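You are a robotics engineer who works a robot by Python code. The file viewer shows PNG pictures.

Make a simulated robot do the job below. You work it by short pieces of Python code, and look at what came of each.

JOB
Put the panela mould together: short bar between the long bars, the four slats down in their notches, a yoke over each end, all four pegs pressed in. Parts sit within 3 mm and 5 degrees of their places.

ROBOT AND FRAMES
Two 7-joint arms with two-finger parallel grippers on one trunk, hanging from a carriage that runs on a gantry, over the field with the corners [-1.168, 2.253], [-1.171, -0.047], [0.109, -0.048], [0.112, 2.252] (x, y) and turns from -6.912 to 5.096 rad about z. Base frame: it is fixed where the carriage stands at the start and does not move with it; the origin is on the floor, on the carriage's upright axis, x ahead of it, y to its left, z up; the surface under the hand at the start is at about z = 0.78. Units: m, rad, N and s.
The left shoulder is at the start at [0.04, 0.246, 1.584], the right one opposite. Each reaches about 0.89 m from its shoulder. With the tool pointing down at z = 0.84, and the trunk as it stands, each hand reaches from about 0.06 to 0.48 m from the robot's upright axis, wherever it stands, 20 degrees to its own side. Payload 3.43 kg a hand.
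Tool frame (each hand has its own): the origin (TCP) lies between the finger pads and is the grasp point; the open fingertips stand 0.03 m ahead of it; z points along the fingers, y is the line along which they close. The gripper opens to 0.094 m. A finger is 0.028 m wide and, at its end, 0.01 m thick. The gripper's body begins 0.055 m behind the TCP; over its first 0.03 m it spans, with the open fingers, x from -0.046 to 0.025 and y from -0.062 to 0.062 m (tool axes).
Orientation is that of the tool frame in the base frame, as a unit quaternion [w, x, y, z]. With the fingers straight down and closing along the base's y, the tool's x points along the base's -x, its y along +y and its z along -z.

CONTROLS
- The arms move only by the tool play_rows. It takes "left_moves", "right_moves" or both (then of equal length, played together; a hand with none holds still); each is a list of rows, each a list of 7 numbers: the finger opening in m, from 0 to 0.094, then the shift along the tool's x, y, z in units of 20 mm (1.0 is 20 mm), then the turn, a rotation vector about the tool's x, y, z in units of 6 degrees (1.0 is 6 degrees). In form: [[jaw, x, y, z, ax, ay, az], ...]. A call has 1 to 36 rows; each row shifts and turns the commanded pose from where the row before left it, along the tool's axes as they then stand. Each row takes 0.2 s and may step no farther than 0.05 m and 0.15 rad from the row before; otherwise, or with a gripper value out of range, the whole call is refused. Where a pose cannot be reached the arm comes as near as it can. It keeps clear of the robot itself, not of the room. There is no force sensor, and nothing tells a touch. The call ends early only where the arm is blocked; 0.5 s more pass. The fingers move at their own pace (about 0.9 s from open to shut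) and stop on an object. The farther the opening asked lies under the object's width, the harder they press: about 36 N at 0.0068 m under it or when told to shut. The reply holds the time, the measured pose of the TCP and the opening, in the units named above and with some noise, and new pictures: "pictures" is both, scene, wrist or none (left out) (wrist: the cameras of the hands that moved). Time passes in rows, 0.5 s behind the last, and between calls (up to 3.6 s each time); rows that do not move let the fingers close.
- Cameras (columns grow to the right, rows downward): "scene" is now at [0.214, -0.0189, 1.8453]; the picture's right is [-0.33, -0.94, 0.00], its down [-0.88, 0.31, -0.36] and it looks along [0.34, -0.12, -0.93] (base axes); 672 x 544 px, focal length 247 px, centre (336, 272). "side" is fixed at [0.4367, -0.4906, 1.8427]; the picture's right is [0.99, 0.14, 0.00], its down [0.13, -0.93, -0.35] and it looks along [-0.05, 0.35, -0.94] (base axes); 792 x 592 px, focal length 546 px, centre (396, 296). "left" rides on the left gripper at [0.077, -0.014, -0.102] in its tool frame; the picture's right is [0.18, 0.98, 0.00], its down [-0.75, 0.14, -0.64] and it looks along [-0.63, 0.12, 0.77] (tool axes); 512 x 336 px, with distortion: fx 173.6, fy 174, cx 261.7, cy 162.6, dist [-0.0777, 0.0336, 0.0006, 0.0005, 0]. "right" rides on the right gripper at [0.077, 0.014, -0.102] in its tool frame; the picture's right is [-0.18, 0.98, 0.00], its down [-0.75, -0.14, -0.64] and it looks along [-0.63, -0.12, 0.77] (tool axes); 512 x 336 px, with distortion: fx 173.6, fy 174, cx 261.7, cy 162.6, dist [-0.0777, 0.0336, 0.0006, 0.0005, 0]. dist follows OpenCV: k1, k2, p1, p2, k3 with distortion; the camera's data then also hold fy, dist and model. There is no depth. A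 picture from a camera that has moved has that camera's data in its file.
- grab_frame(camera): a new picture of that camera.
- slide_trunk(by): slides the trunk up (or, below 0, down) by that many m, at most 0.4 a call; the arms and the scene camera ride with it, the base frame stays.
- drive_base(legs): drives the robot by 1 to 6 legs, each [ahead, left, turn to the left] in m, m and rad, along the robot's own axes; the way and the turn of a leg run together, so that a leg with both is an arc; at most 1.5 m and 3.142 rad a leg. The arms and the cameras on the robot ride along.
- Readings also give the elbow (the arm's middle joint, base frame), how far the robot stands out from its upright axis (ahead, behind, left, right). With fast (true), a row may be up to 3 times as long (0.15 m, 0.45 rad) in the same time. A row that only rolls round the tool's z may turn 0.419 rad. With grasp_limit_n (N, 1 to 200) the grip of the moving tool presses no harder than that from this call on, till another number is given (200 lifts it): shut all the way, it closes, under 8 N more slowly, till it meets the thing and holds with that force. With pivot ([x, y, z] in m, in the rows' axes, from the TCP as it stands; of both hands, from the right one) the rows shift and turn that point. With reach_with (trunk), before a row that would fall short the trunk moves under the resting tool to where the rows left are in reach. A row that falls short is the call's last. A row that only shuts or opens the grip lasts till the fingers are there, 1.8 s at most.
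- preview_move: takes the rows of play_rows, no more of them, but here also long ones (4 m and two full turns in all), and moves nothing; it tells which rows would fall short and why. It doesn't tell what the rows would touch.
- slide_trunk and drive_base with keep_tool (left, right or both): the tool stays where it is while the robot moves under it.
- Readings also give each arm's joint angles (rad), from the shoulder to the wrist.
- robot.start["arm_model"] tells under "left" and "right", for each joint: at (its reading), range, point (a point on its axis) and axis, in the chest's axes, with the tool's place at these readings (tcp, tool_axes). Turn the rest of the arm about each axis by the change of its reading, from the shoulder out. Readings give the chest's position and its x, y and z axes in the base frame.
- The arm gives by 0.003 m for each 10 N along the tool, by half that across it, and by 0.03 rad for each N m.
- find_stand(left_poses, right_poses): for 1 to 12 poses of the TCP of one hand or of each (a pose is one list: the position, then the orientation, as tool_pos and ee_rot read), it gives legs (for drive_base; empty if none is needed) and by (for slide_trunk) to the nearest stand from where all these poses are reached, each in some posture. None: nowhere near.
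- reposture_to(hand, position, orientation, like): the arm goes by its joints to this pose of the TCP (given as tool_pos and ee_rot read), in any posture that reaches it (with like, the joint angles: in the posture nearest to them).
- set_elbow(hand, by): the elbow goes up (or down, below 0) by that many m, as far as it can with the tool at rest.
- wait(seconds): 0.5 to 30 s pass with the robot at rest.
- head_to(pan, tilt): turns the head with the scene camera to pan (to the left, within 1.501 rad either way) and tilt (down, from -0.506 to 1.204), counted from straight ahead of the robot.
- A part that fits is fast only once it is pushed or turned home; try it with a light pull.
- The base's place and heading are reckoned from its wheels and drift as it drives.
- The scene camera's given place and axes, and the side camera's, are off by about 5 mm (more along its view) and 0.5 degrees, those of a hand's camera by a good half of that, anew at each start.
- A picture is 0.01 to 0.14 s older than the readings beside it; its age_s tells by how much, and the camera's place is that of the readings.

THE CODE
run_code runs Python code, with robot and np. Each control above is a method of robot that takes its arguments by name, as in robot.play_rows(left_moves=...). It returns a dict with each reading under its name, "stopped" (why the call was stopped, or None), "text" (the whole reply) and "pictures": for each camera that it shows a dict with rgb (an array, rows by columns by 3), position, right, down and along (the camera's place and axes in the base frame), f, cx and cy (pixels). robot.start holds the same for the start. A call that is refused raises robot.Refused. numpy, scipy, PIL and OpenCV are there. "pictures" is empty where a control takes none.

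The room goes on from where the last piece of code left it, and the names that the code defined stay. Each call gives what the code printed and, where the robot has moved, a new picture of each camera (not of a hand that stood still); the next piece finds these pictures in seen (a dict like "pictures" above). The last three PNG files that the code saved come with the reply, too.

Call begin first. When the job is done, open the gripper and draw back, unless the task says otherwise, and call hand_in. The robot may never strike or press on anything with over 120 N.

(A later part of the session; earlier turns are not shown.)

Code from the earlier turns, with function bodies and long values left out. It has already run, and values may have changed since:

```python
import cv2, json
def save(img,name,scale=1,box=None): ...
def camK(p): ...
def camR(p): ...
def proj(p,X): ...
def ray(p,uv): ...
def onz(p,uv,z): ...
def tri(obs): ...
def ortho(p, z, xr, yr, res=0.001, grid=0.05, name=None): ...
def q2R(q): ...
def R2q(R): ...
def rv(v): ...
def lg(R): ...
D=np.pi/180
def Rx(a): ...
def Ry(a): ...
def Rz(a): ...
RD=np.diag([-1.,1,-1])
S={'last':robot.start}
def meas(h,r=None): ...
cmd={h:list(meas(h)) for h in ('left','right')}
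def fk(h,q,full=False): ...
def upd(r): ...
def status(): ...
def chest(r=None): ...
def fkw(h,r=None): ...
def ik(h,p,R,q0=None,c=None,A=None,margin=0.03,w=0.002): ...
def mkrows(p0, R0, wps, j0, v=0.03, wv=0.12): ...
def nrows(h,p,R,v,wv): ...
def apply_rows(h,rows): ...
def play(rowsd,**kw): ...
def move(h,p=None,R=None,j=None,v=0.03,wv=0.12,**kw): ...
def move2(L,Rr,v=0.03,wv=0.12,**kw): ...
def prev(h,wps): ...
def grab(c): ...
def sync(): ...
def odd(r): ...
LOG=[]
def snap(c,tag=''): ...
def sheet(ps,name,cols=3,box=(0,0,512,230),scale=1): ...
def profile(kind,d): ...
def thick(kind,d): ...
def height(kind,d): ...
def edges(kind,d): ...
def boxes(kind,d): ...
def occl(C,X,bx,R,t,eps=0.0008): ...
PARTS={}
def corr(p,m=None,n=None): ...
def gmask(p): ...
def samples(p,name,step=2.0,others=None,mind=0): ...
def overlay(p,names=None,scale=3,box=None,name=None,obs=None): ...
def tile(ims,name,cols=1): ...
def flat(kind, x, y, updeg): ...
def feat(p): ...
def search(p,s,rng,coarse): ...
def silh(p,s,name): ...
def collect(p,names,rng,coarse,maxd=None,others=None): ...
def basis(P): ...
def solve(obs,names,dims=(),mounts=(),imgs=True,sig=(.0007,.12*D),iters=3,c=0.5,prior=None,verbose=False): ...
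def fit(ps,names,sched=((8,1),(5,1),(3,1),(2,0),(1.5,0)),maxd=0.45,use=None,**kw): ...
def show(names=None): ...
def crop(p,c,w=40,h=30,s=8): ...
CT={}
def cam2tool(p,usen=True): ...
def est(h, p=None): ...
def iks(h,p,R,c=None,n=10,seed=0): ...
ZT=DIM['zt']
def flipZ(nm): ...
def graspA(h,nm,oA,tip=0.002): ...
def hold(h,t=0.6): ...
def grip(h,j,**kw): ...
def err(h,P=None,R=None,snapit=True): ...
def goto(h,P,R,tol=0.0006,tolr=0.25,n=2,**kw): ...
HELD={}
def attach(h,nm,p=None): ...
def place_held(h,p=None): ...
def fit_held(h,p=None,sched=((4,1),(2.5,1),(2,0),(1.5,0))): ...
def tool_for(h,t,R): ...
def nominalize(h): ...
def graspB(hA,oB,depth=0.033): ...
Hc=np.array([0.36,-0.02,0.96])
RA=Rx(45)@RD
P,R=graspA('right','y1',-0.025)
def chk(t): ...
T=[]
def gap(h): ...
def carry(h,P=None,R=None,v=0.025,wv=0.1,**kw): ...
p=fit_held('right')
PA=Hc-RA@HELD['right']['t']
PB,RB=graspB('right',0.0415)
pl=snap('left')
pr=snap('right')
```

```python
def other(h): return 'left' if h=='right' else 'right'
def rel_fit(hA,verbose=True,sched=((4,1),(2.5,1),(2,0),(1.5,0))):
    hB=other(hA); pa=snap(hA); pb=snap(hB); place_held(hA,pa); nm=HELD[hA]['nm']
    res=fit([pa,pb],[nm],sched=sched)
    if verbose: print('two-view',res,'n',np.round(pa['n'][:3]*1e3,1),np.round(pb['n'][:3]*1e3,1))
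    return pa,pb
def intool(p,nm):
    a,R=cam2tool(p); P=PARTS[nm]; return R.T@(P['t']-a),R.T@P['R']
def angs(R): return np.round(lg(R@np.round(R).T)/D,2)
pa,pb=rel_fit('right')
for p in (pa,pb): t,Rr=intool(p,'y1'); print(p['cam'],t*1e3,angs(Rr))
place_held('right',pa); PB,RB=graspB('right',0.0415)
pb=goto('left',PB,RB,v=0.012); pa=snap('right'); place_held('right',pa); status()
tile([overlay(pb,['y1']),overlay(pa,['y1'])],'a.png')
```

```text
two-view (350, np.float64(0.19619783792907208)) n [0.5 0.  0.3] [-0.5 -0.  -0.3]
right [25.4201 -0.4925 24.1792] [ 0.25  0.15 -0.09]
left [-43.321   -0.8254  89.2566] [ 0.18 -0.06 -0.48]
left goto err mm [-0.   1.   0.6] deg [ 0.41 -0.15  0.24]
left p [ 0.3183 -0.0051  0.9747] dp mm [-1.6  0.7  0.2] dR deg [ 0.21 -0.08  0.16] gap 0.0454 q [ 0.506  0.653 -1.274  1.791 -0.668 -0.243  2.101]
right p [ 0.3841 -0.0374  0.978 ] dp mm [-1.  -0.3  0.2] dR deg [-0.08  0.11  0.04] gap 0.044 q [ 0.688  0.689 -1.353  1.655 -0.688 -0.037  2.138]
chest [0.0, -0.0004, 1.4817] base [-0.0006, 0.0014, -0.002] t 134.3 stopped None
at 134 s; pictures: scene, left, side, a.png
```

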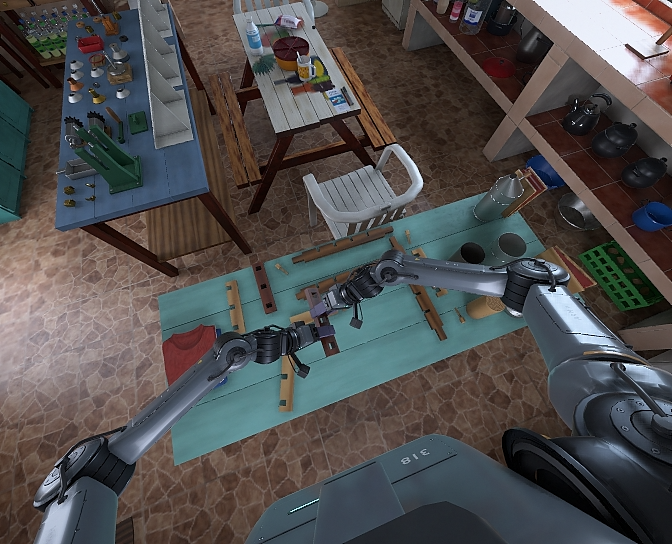

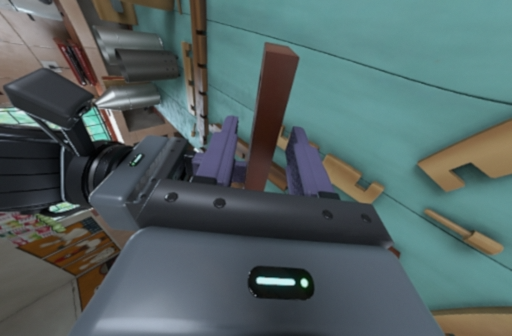

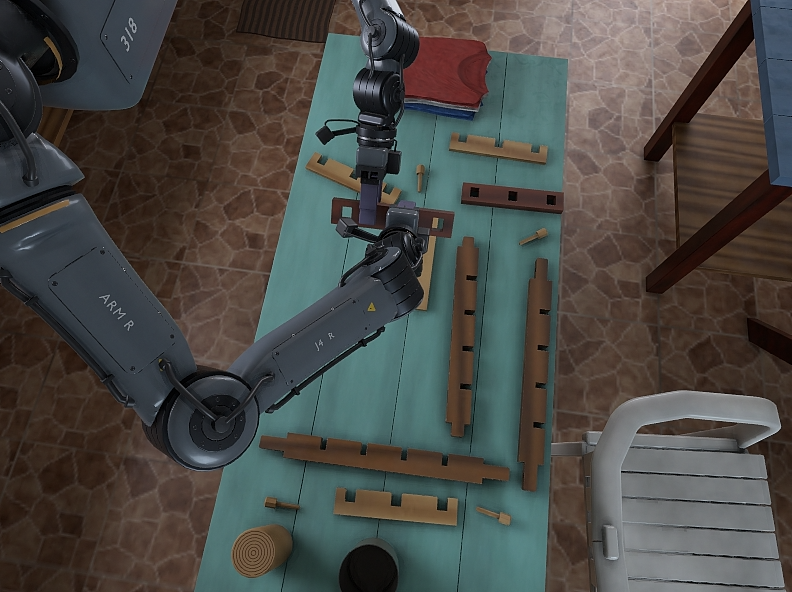

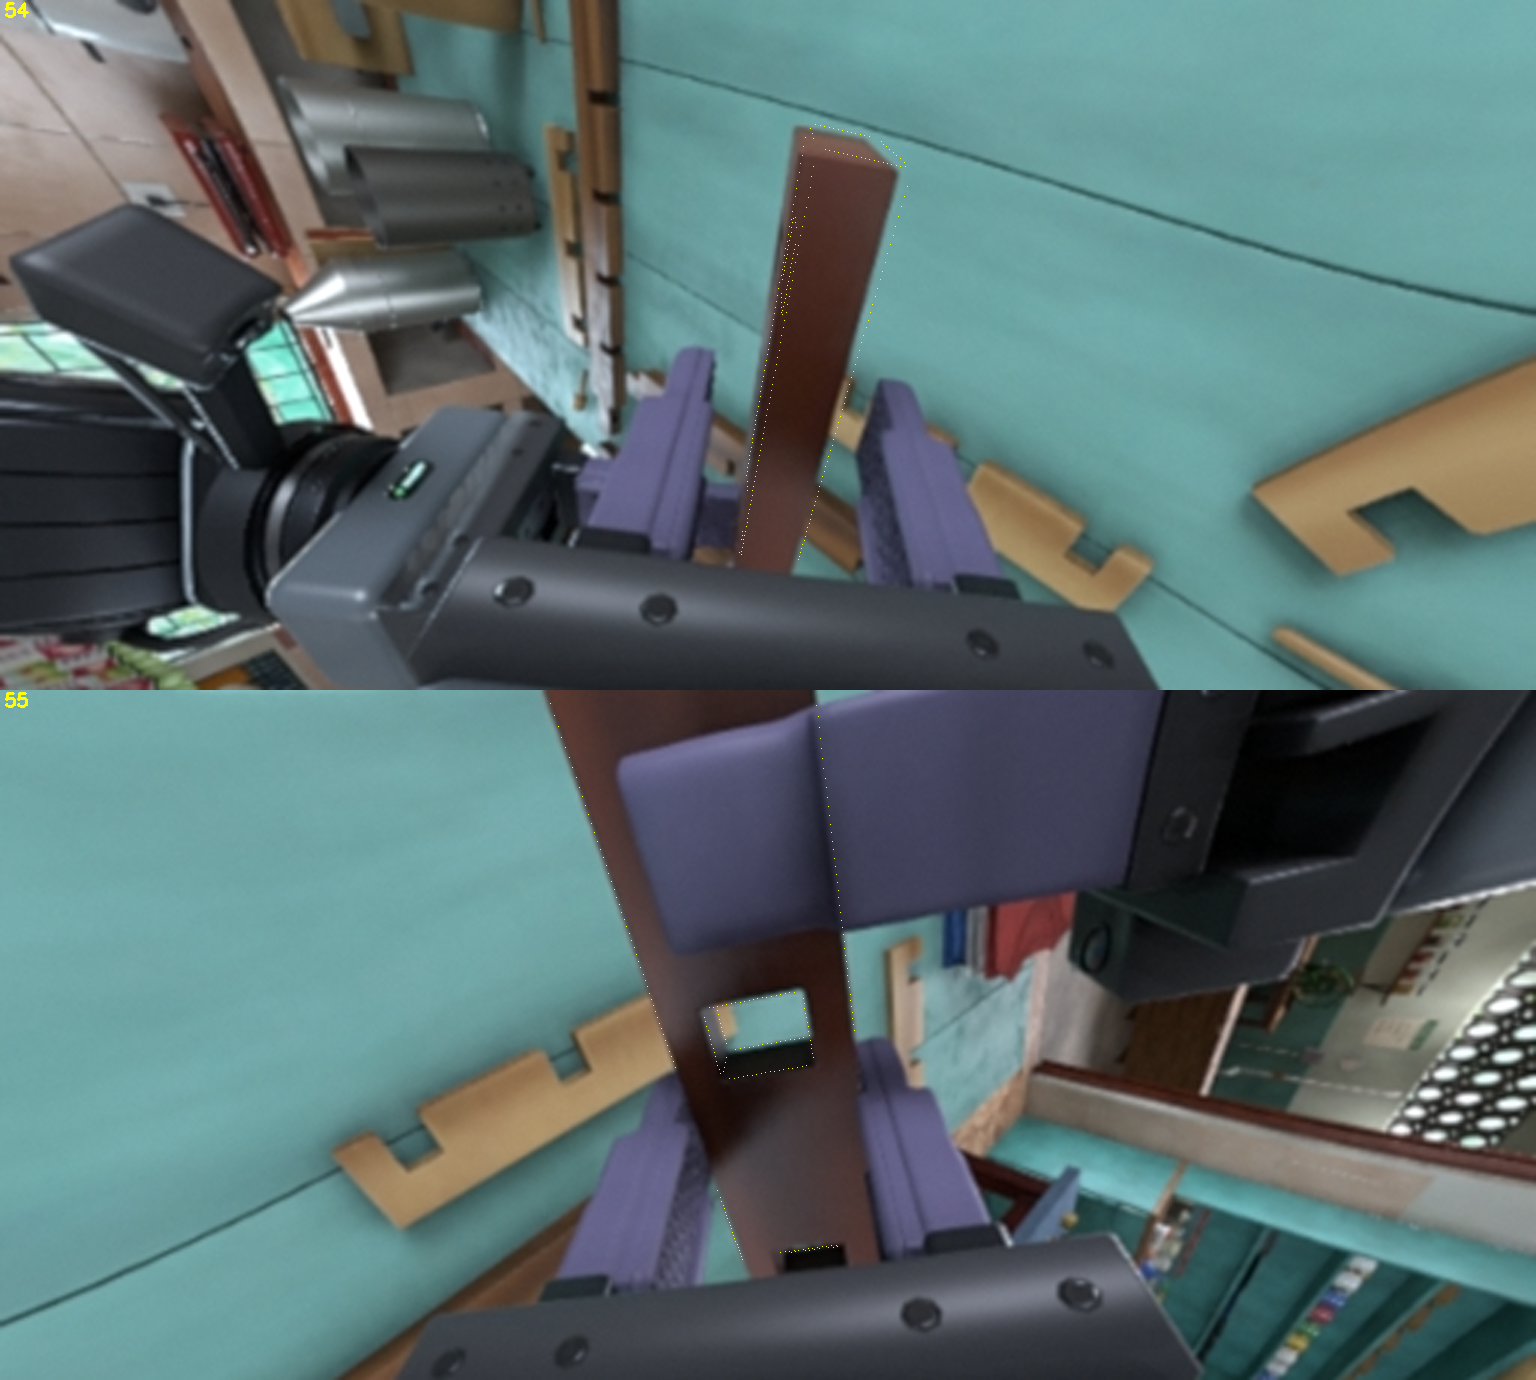

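```python
grip('left',0.0); hold('left',.4); print('gaps',gap('left'),gap('right'))
assert 0.012<gap('left')<0.019
pa=snap('right'); place_held('right',pa); attach('left','y1'); del HELD['right']
grip('right',0.07); move('right',cmd['right'][0]-cmd['right'][1][:,2]*0.06,v=0.015)
move('right',[0.36,-0.22,0.99],RD)
carry('left',[0.29,0.1,0.95],RD); hold('left',.4)
p=fit_held('left'); print(angs(HELD['left']['R'])); status()
overlay(p,['y1'],name='a.png');
```

```text
gaps 0.0218 0.044
Traceback (most recent call last):
  File "code21", line 3, in <module>
    assert 0.012<gap('left')<0.019
           ^^^^^^^^^^^^^^^^^^^^^^^
AssertionError
at 136 s; pictures: scene, left, side
```

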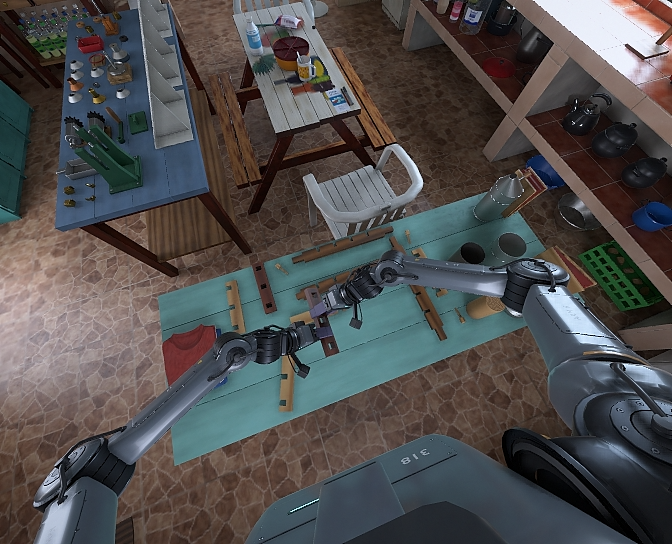

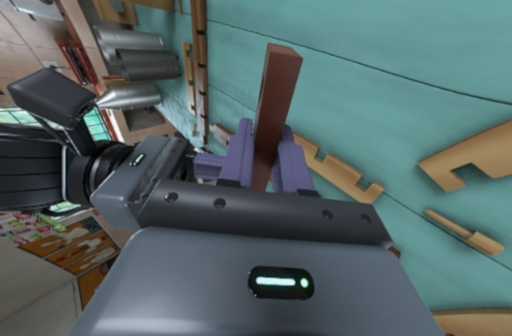

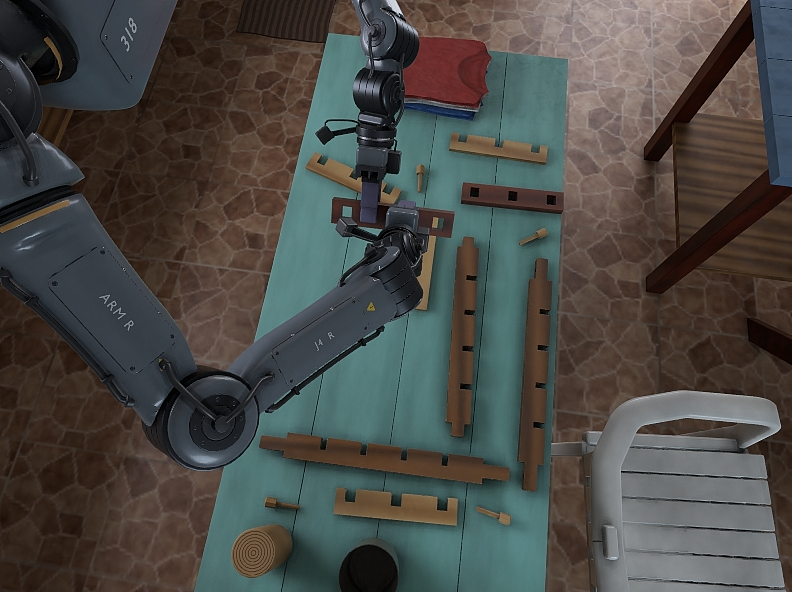

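```python
for i in range(3):
    upd(robot.wait(seconds=0.7)); print(gap('left'),gap('right'),S['last']['clock'])
status()
pb=snap('left'); pa=snap('right'); place_held('right',pa)
tile([overlay(pb,['y1'],box=(160,20,360,220),scale=4),overlay(pa,['y1'],box=(160,0,360,200),scale=4)],'a.png',2)
```

```text
0.0218 0.044 136.5
0.0218 0.044 137.2
0.0218 0.044 137.9
left p [ 0.3183 -0.0052  0.9751] dp mm [-1.6  0.6  0.6] dR deg [ 0.1  -0.08  0.16] gap 0.0218 q [ 0.506  0.653 -1.272  1.792 -0.668 -0.243  2.101]
right p [ 0.3846 -0.037   0.9786] dp mm [-0.5  0.1  0.8] dR deg [-0.08 -0.06 -0.15] gap 0.044 q [ 0.686  0.688 -1.353  1.656 -0.682 -0.044  2.136]
chest [0.0, -0.0004, 1.4817] base [-0.0006, 0.0014, -0.002] t 137.9 stopped None
at 138 s; pictures: scene, side, a.png
```

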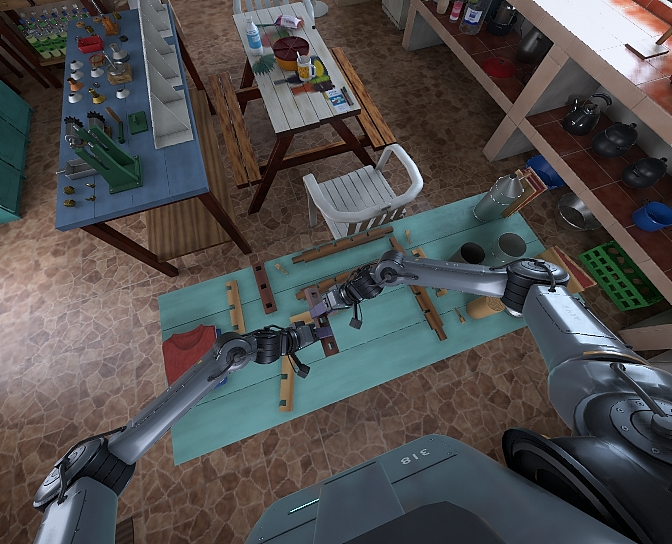

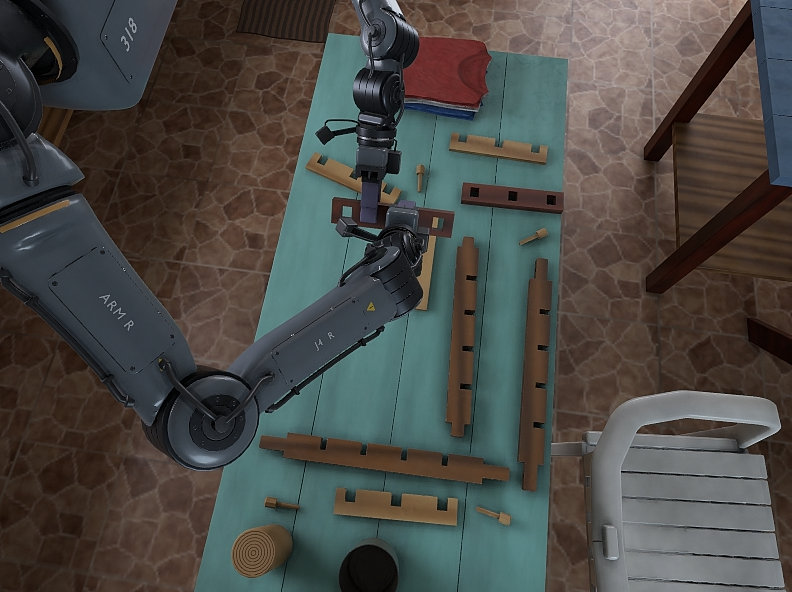

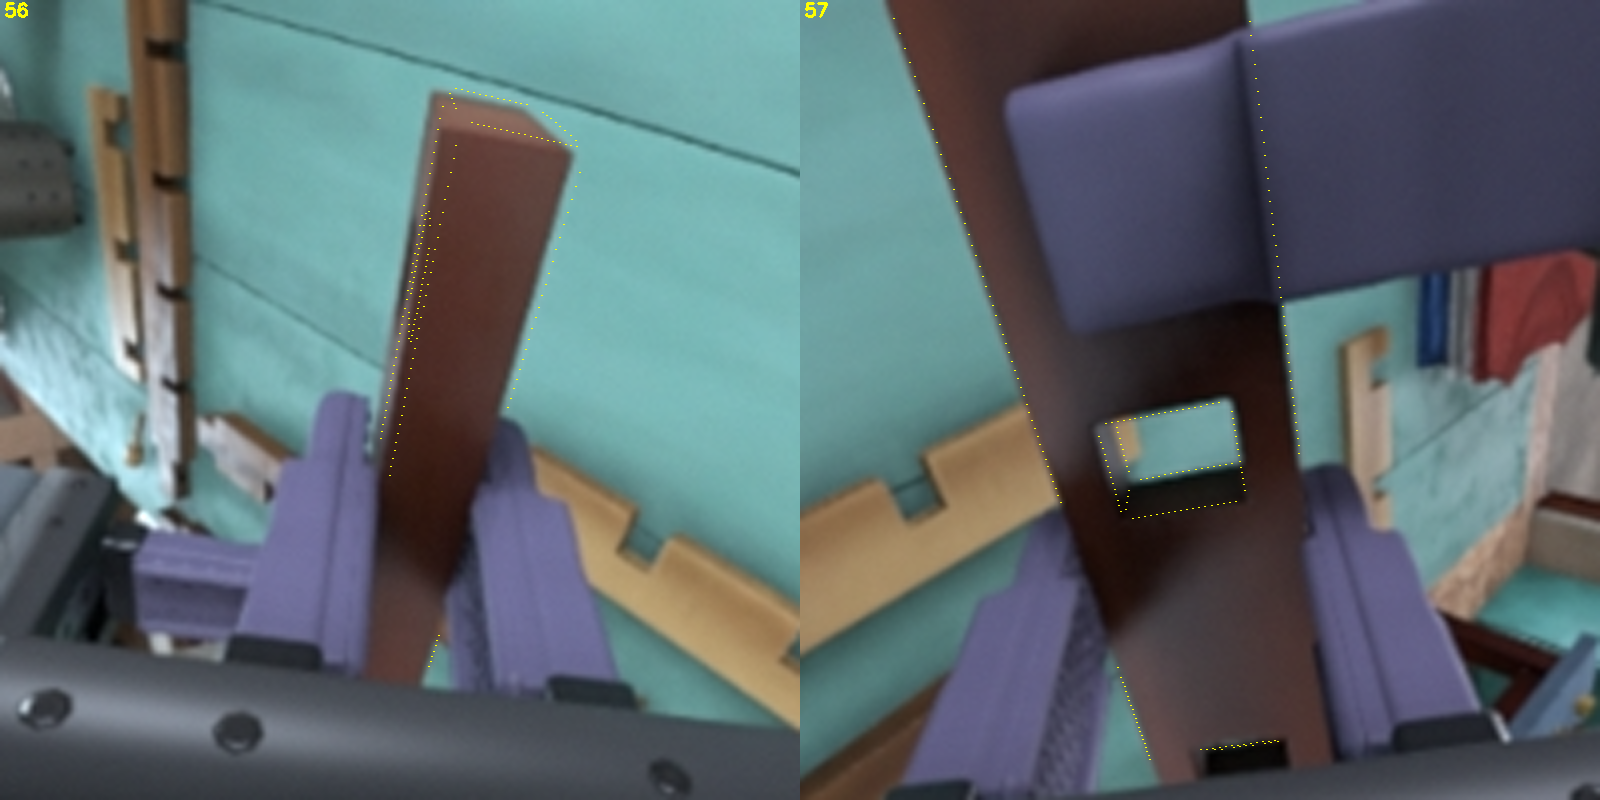

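```python
def toolcam(p):
    h=p['cam']; q=corr(p); R=CT[h]['R']; q.update(position=CT[h]['p'],right=R[:,0],down=R[:,1],along=R[:,2]); return q
def fview(p,x=0.014,yr=(-0.05,0.05),zr=(-0.04,0.04),res=0.000125):
    q=toolcam(p); ys=np.arange(*yr,res); zs=np.arange(zr[1],zr[0],-res); Z,Y=np.meshgrid(zs,ys,indexing='ij')
    uv=proj(q,np.stack([np.full_like(Y,x),Y,Z],-1)).astype(np.float32)
    im=cv2.remap(p['rgb'],uv[...,0],uv[...,1],cv2.INTER_CUBIC); im=np.clip(im*1.5,0,255).astype(np.uint8)
    g=p['rd'][p['cam']+'_finger_gap']/2
    for y in (-g,g):
        c=int((y-yr[0])/res); im[::6,min(max(c,0),im.shape[1]-1)]=(255,255,0)
    for z in (0.03,0.02,0.01,0,-0.01,-0.02): im[int((zr[1]-z)/res),::8]=(255,255,0)
    return im
tile([fview(LOG[56]),fview(LOG[54]),fview(LOG[27]),fview(LOG[57])],'a.png',2)
```

```text
at 138 s; pictures: a.png
```

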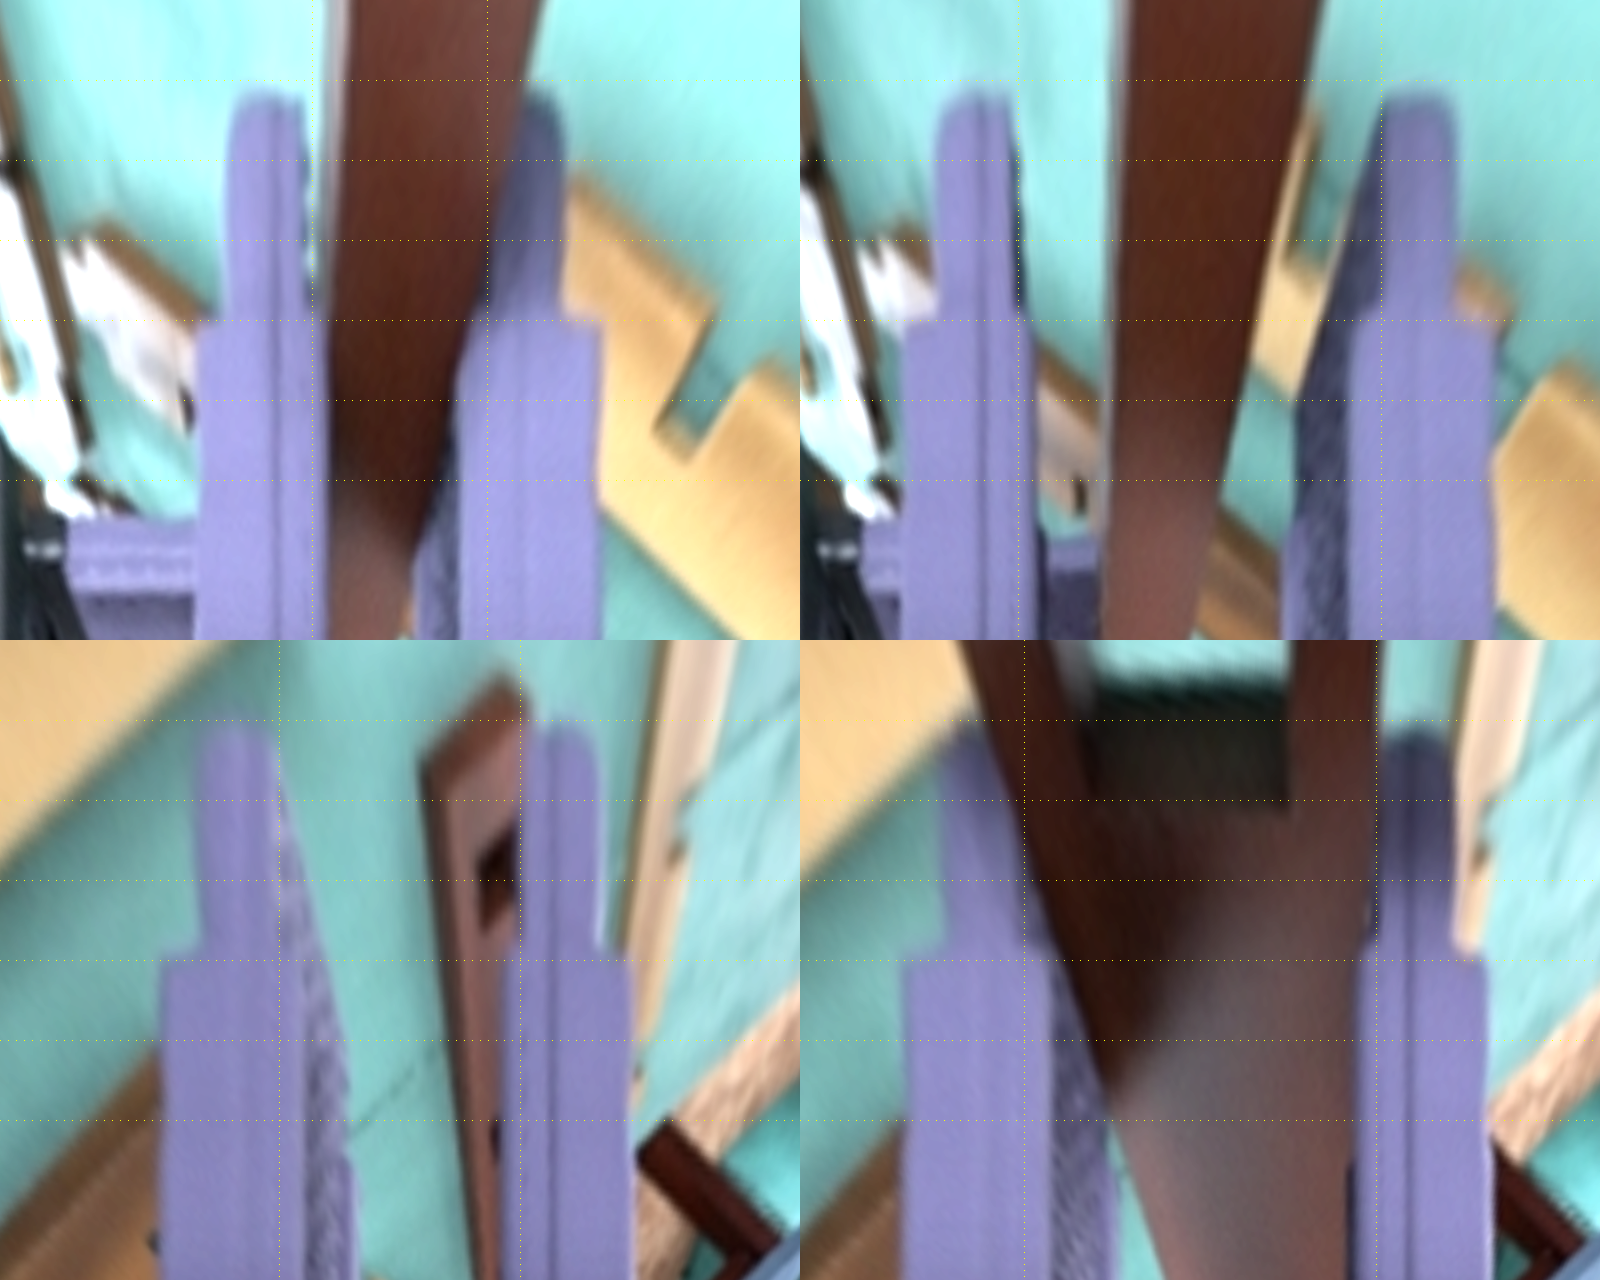

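```python
grip('left',0.04); move('left',cmd['left'][0]-cmd['left'][1][:,2]*0.007,v=0.004)
grip('left',0.0); hold('left',.4); print('gaps',gap('left'),gap('right'))
pa,pb=rel_fit('right')
for p in (pa,pb): t,Rr=intool(p,'y1'); print(p['cam'],t*1e3,angs(Rr))
tile([overlay(pb,['y1'],box=(160,20,360,220),scale=4),overlay(pa,['y1'],box=(160,0,360,200),scale=4)],'a.png',2)
```

```text
gaps 0.0178 0.044
two-view (296, np.float64(0.20883088805489228)) n [0.2 0.5 0.6] [-0.2 -0.5 -0.6]
right [25.4171 -0.536  24.3375] [ 0.61 -0.09 -0.07]
left [-41.5029  -0.6538  25.3913] [ 0.72  0.24 -0.04]
at 141 s; pictures: scene, left, side, a.png
```

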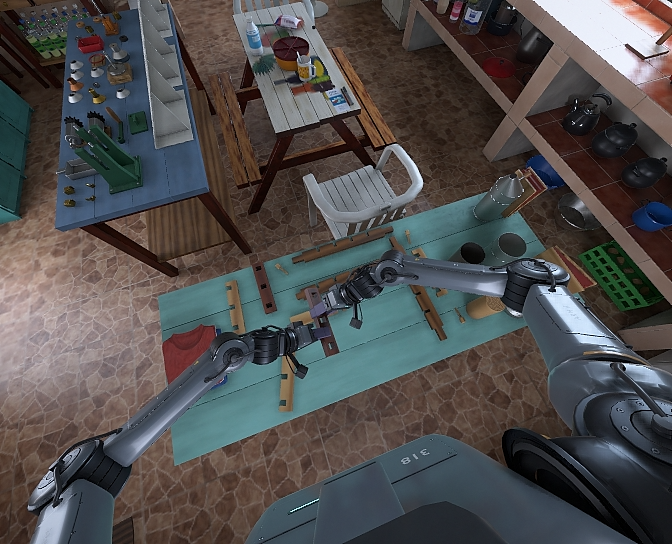

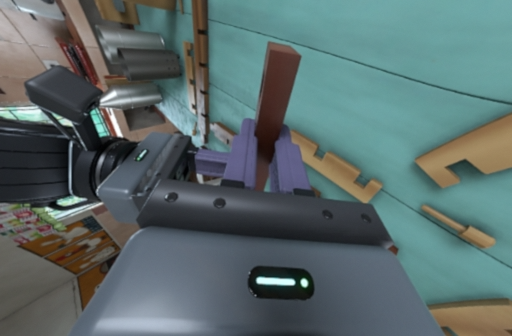

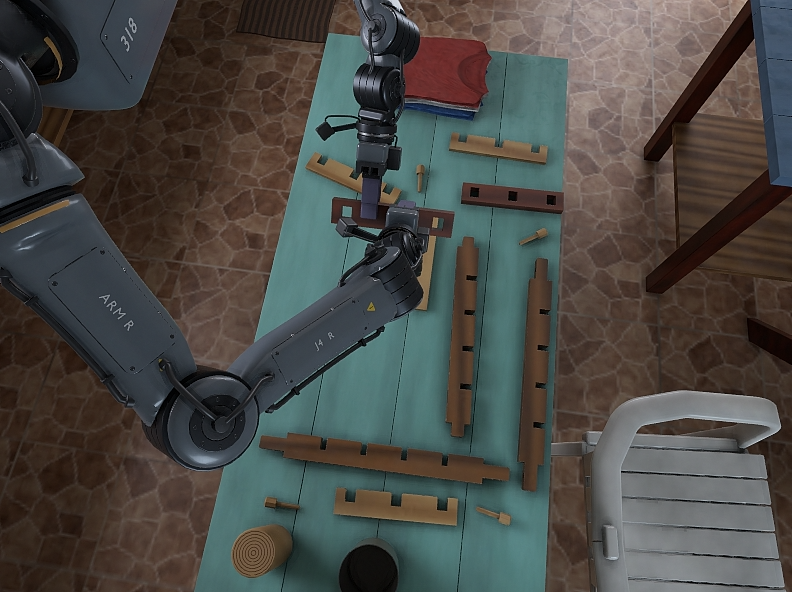

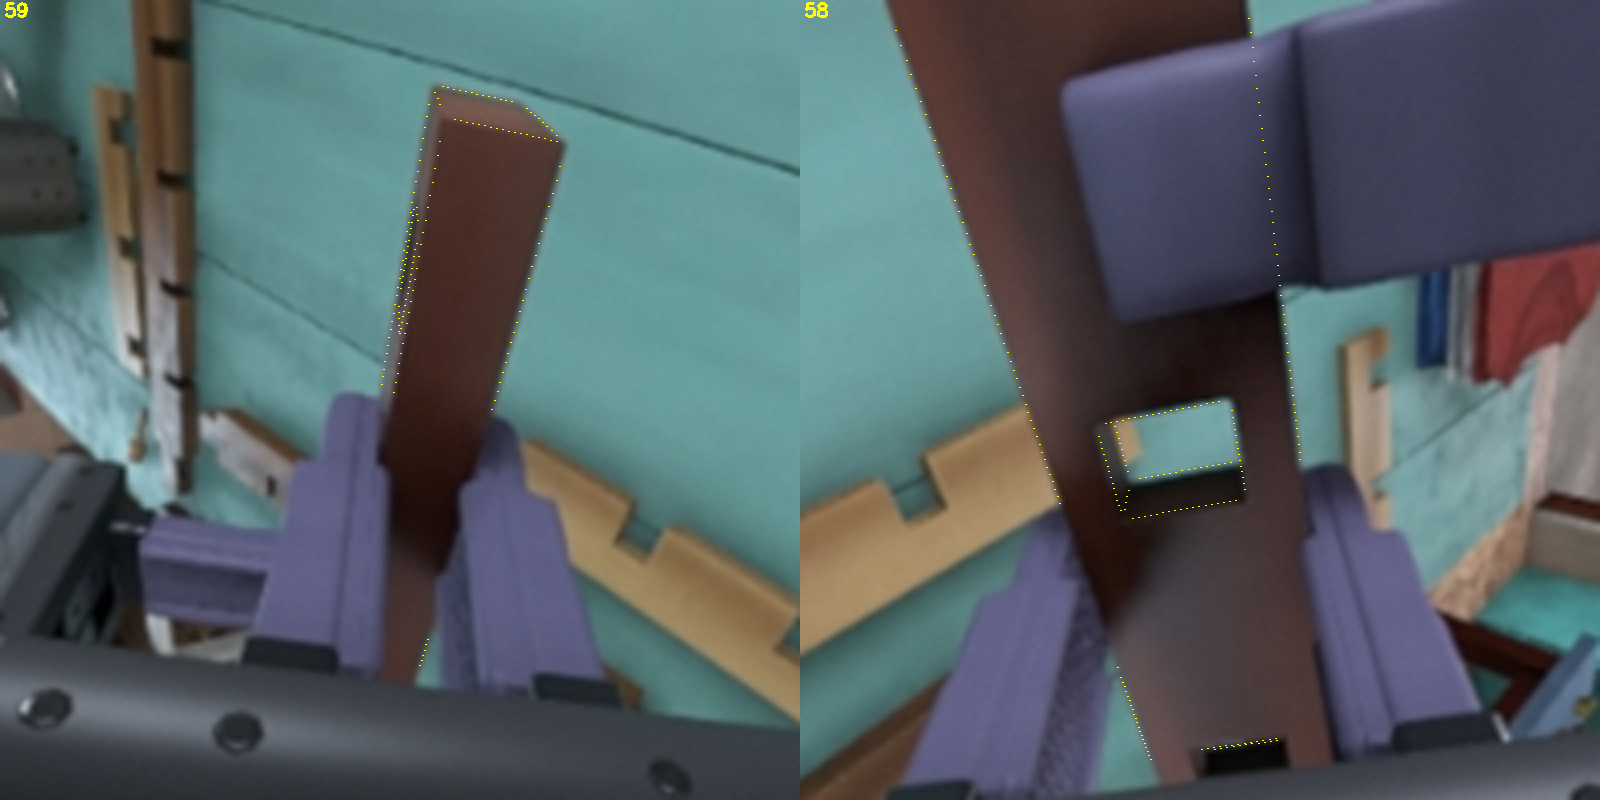

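```python
t,Rr=intool(pb,'y1'); HELD['left']=dict(nm='y1',t=t,R=Rr); del HELD['right']
grip('right',0.07); move('right',cmd['right'][0]-cmd['right'][1][:,2]*0.06,v=0.015)
move('right',[0.36,-0.22,0.99],RD)
carry('left',[0.27,0.12,0.93],RD); hold('left',.4)
p=fit_held('left'); print(angs(HELD['left']['R'])); status()
overlay(p,['y1'],name='a.png');
```

```text
held y1 (123, np.float64(0.1596076601527453)) t [-41.5  -0.5  26. ] change [0.  0.1 0.7] rot change [-0.26  0.54 -0.1 ]
[ 0.46  0.78 -0.14]
left p [0.2673 0.1209 0.9308] dp mm [-2.7  0.9  0.8] dR deg [ 0.    0.   -0.11] gap 0.0174 q [ 0.63   0.578 -1.431  1.84  -1.325 -0.841  2.662]
right p [ 0.359  -0.2194  0.9913] dp mm [-1.   0.6  1.3] dR deg [ 0.11  0.11 -0.23] gap 0.0703 q [ 0.922  0.817 -1.484  1.869 -1.297 -0.525  2.531]
chest [0.0004, -0.0003, 1.4817] base [-0.0006, 0.0014, -0.002] t 147.3 stopped None
at 147 s; pictures: scene, right, left, side, a.png
```

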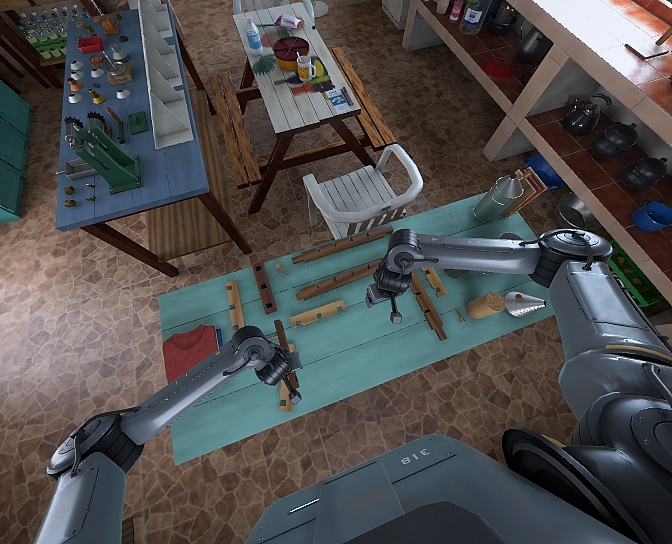

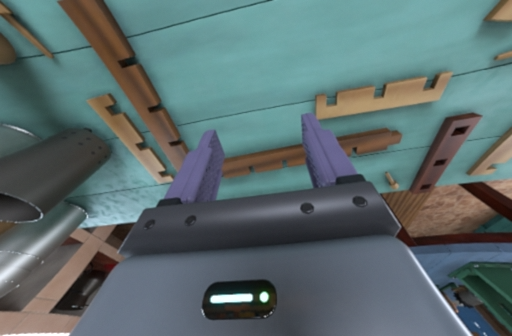

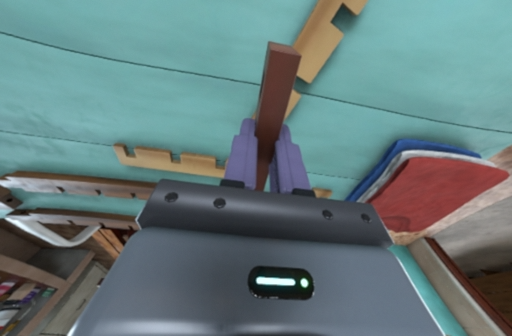

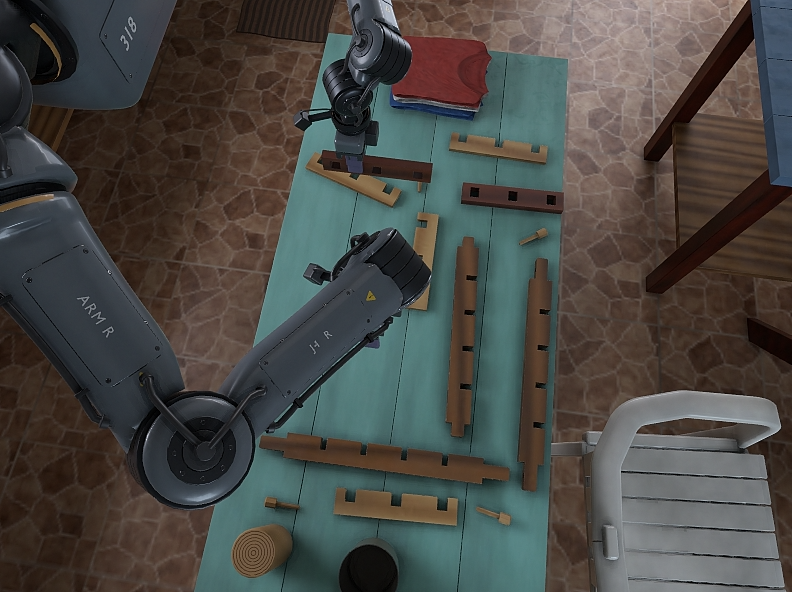

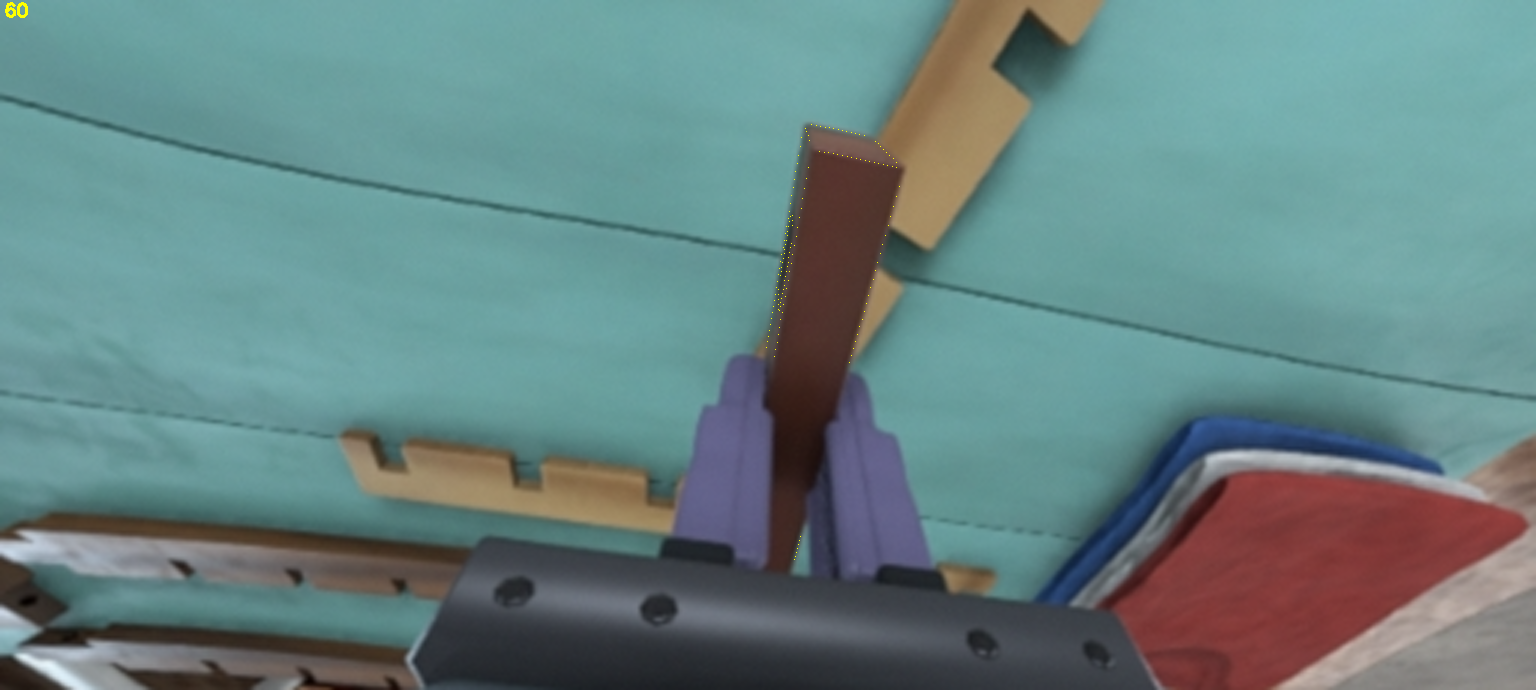

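```python
def upR(hdg): return Rz(hdg)   # upright part, X along heading
def partR_like(h,hdg):
    # upright orientation with the X axis nearest to heading hdg or hdg+180, as the part is now
    X=PARTS[HELD[h]['nm']]['R'][:,0]; a=np.arctan2(X[1],X[0])/D
    return Rz(hdg) if np.cos((a-hdg)*D)>0 else Rz(hdg+180)
nominalize('left'); place_held('left')
Rp=partR_like('left',0); tp=np.array([0.28,0.27,ZT+0.0225])
P,R=tool_for('left',tp,Rp)
carry('left',P+[0,0,0.05],R); carry('left',P+[0,0,0.012],R,v=0.015); hold('left',1)
def loc(h,use,sched=((3,1),(2,0),(1.5,0))):
    p=snap(h)
    if h in HELD: place_held(h,p)
    p['sig']=(0.002,0.4*D); fit([p],[],use=use,sched=sched); return p
use=['s2','s1','s3','y2','S']
p0=loc('left',use); a0,R0=cam2tool(p0); m0=meas('left')[0]; c0=cmd['left'][0].copy(); cr0=cam2tool(p0,False)[0]; f0=fkw('left')[0]; CR0=cmd['left'][1].copy()
for d,w in [((.4,0,0),0)]*3+[((-.4,0,0),0)]*3+[((0,.4,0),0)]*3+[((0,-.4,0),0)]*3+[((0,0,0),.15)]*3+[((0,0,0),-.15)]*3:
    move('left',cmd['left'][0]+np.array(d)*1e-3,Rz(w)@cmd['left'][1]); hold('left',.4)
    p=loc('left',use); a,Ra=cam2tool(p)
    print('cmd',np.round((cmd['left'][0]-c0)*1e3,2),np.round(lg(cmd['left'][1]@CR0.T)[2]/D,2),'vis',np.round((a-a0)*1e3,2),np.round(lg(Ra@R0.T)/D,2),'meas',np.round((meas('left')[0]-m0)*1e3,1),'camrd',np.round((cam2tool(p,False)[0]-cr0)*1e3,1),'fk',np.round((fkw('left')[0]-f0)*1e3,1))
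```

```text
cmd [0.4 0.  0. ] 0.0 vis [0.03 0.02 0.1 ] [-0.01  0.03 -0.  ] meas [ 0.  -0.1  0. ] camrd [ 0.  -0.1  0. ] fk [0. 0. 0.]
cmd [0.8 0.  0. ] 0.0 vis [ 1.22  0.58 -0.27] [-0.02  0.02 -0.01] meas [ 1.8 -0.9  0.3] camrd [ 0.   0.6 -0.2] fk [ 2.  -0.2 -0.2]
cmd [1.2 0.  0. ] 0.0 vis [ 1.18  0.6  -0.23] [-0.01  0.03  0.  ] meas [ 1.8 -0.9  0.3] camrd [-0.1  0.6 -0.2] fk [ 2.  -0.2 -0.2]
cmd [0.8 0.  0. ] 0.0 vis [ 1.18  0.63 -0.28] [-0.03  0.04 -0.01] meas [ 1.7 -0.9  0.3] camrd [-0.1  0.6 -0.2] fk [ 2.  -0.2 -0.2]
cmd [0.4 0.  0. ] 0.0 vis [ 1.06  0.6  -0.44] [-0.01  0.05 -0.04] meas [ 1.6 -0.9 -0.1] camrd [-0.2  0.6 -0.5] fk [ 0.2  0.1 -1. ]
cmd [0. 0. 0.] 0.0 vis [ 0.39  0.52 -0.54] [ 0.02 -0.01  0.01] meas [0.7 0.8 0.5] camrd [-1.   0.2  1.3] fk [ 0.3  0.  -0.8]
cmd [0.  0.4 0. ] 0.0 vis [ 0.44  0.42 -0.49] [ 0.04 -0.04  0.01] meas [0.7 0.8 0.6] camrd [-1.   0.2  1.3] fk [ 0.3  0.  -0.8]
cmd [0.  0.8 0. ] 0.0 vis [-0.27  1.83 -0.78] [-0.04  0.08 -0.01] meas [-0.1  1.5 -0.9] camrd [-1.6  0.3 -0.3] fk [-0.6  2.1 -1.2]
cmd [0.  1.2 0. ] 0.0 vis [-0.2   1.79 -0.83] [-0.05  0.07 -0.  ] meas [ 0.   1.4 -0.9] camrd [-1.5  0.2 -0.2] fk [-0.6  2.1 -1.2]
cmd [0.  0.8 0. ] 0.0 vis [-0.2   1.77 -0.84] [-0.05  0.07 -0.  ] meas [ 0.   1.4 -0.9] camrd [-1.5  0.2 -0.1] fk [-0.6  2.1 -1.2]
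cmd [0.  0.4 0. ] 0.0 vis [ 0.73  1.35 -0.4 ] [0.02 0.01 0.04] meas [ 1.4  0.2 -0.5] camrd [0.3 1.2 0.9] fk [ 1.1  0.9 -0.5]
cmd [0. 0. 0.] 0.0 vis [ 0.53  1.32 -0.48] [0.03 0.01 0.04] meas [ 1.3  0.2 -0.6] camrd [0.1 1.2 0.9] fk [ 1.5  0.7 -0.5]
cmd [0. 0. 0.] 0.15 vis [ 0.58  1.35 -0.45] [0.02 0.02 0.03] meas [ 1.3  0.2 -0.6] camrd [0.2 1.2 0.9] fk [ 1.5  0.7 -0.5]
cmd [0. 0. 0.] 0.3 vis [ 0.51  1.36 -0.85] [-0.02  0.14  0.54] meas [ 0.3  1.4 -0.9] camrd [-0.4 -0.   0.9] fk [ 0.5  1.3 -0.8]
cmd [0. 0. 0.] 0.45 vis [ 0.53  1.35 -0.83] [-0.02  0.15  0.54] meas [ 0.3  1.4 -0.9] camrd [-0.4 -0.   0.9] fk [ 0.5  1.3 -0.8]
cmd [0. 0. 0.] 0.3 vis [ 0.54  1.36 -0.86] [-0.03  0.15  0.53] meas [ 0.3  1.4 -0.9] camrd [-0.4 -0.   0.9] fk [ 0.5  1.3 -0.8]
cmd [0. 0. 0.] 0.15 vis [ 0.53  1.37 -0.78] [-0.02  0.15  0.54] meas [ 0.3  1.4 -0.9] camrd [-0.4 -0.   0.9] fk [ 0.5  1.3 -0.8]
cmd [0. 0. 0.] 0.0 vis [ 0.72  1.15 -0.35] [-0.11 -0.08  0.15] meas [ 0.6  1.1 -0.7] camrd [-0.7  1.   1. ] fk [-0.5  1.7 -1.2]
at 167 s; pictures: scene, left, side
```

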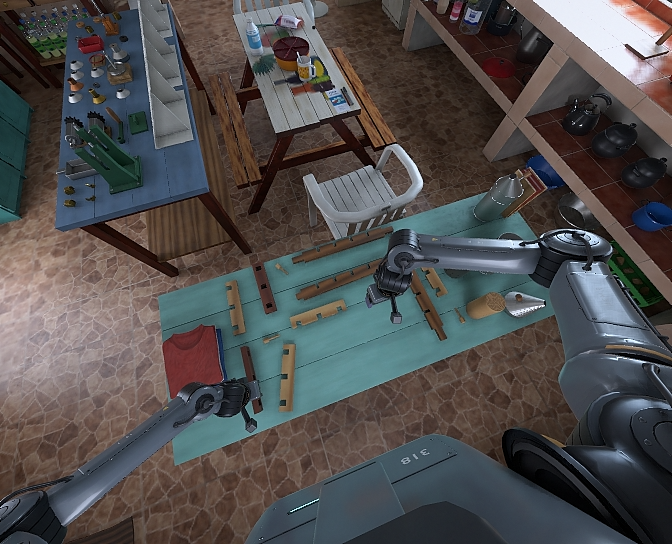

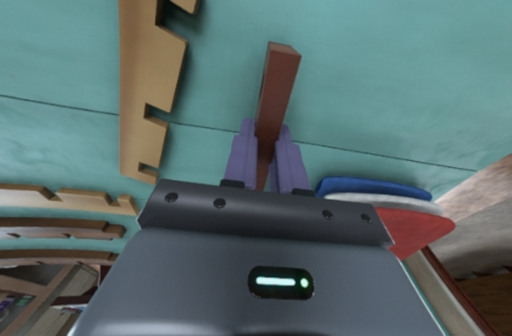

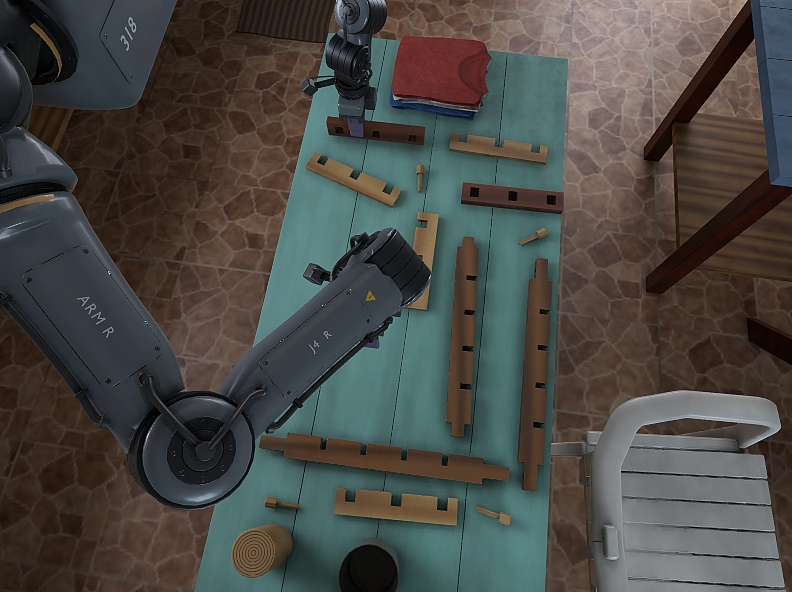

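```python
def vis(h,use):
    p=loc(h,use); return cam2tool(p)
move('left',cmd['left'][0]+[0,0,0.025],v=0.01); hold('left',.4)
move('left',cmd['left'][0]-[0,0,0.003],v=0.01); hold('left',.4)
a0,R0=vis('left',use)
for i in range(5):
    move('left',cmd['left'][0]-[0,0,0.004],v=0.002); hold('left',.4); a,Ra=vis('left',use); print('rows',np.round((a-a0)*1e3,2),np.round(lg(Ra@R0.T)/D,2))
move('left',cmd['left'][0]+[0,0,0.023],v=0.01); hold('left',.4)
move('left',cmd['left'][0]-[0,0,0.003],v=0.01); hold('left',.4)
a0,R0=vis('left',use); q0=np.array(S['last']['left_joint angles'])
def trunk(by):
    r=upd(robot.slide_trunk(by=float(by)))
    if odd(r) or r['stopped']: print('!!',r['stopped'],odd(r))
    for h in cmd: cmd[h][0]=cmd[h][0]+[0,0,by]
    return r
for i in range(5):
    trunk(-0.004); a,Ra=vis('left',use); print('trunk',np.round((a-a0)*1e3,2),np.round(lg(Ra@R0.T)/D,2),np.array(S['last']['left_joint angles'])-q0,S['last']['chest position'][2],S['last']['clock'])
status()
```

```text
rows [ 0.77 -0.26 -3.92] [0.   0.02 0.02]
rows [ 0.43 -0.62 -7.16] [-0.03  0.01 -0.02]
rows [  0.2   -0.2  -11.05] [0.02 0.03 0.  ]
rows [  0.81  -0.84 -15.99] [-0.01  0.03  0.01]
rows [  0.97  -0.16 -19.66] [-0.02  0.05 -0.03]
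trunk [-0.15  0.31 -4.01] [0.02 0.04 0.  ] [ 0.    -0.002 -0.001 -0.003  0.002  0.002 -0.002] 1.4788 179.6
trunk [-0.02  0.36 -7.87] [-0.01  0.03 -0.01] [ 0.    -0.002  0.    -0.001  0.002  0.     0.   ] 1.4737 180.5
trunk [ -0.66  -0.09 -11.35] [0.01 0.04 0.  ] [ 0.002 -0.002 -0.003 -0.001  0.003  0.     0.   ] 1.4717 181.2
trunk [ -0.51   0.34 -15.55] [ 0.01  0.1  -0.01] [ 0.    -0.003 -0.003 -0.005  0.005  0.002 -0.004] 1.4669 181.9
trunk [ -0.64   0.39 -19.92] [0.03 0.03 0.02] [-0.001 -0.003  0.    -0.007  0.007  0.002 -0.005] 1.4647 182.7
left p [0.2369 0.2708 0.8429] dp mm [-1.3  0.3  0.8] dR deg [ 0.11 -0.13  0.  ] gap 0.0174 q [ 0.503  0.962 -1.531  1.806 -0.719 -0.717  2.065]
right p [ 0.3605 -0.2195  0.9711] dp mm [0.5 0.5 1.1] dR deg [ 0.11  0.11 -0.23] gap 0.0703 q [ 0.925  0.817 -1.494  1.866 -1.288 -0.524  2.529]
chest [-0.0001, 0.0002, 1.4647] base [-0.0006, 0.0014, -0.002] t 182.7 stopped None
at 183 s; pictures: scene, right, side
```

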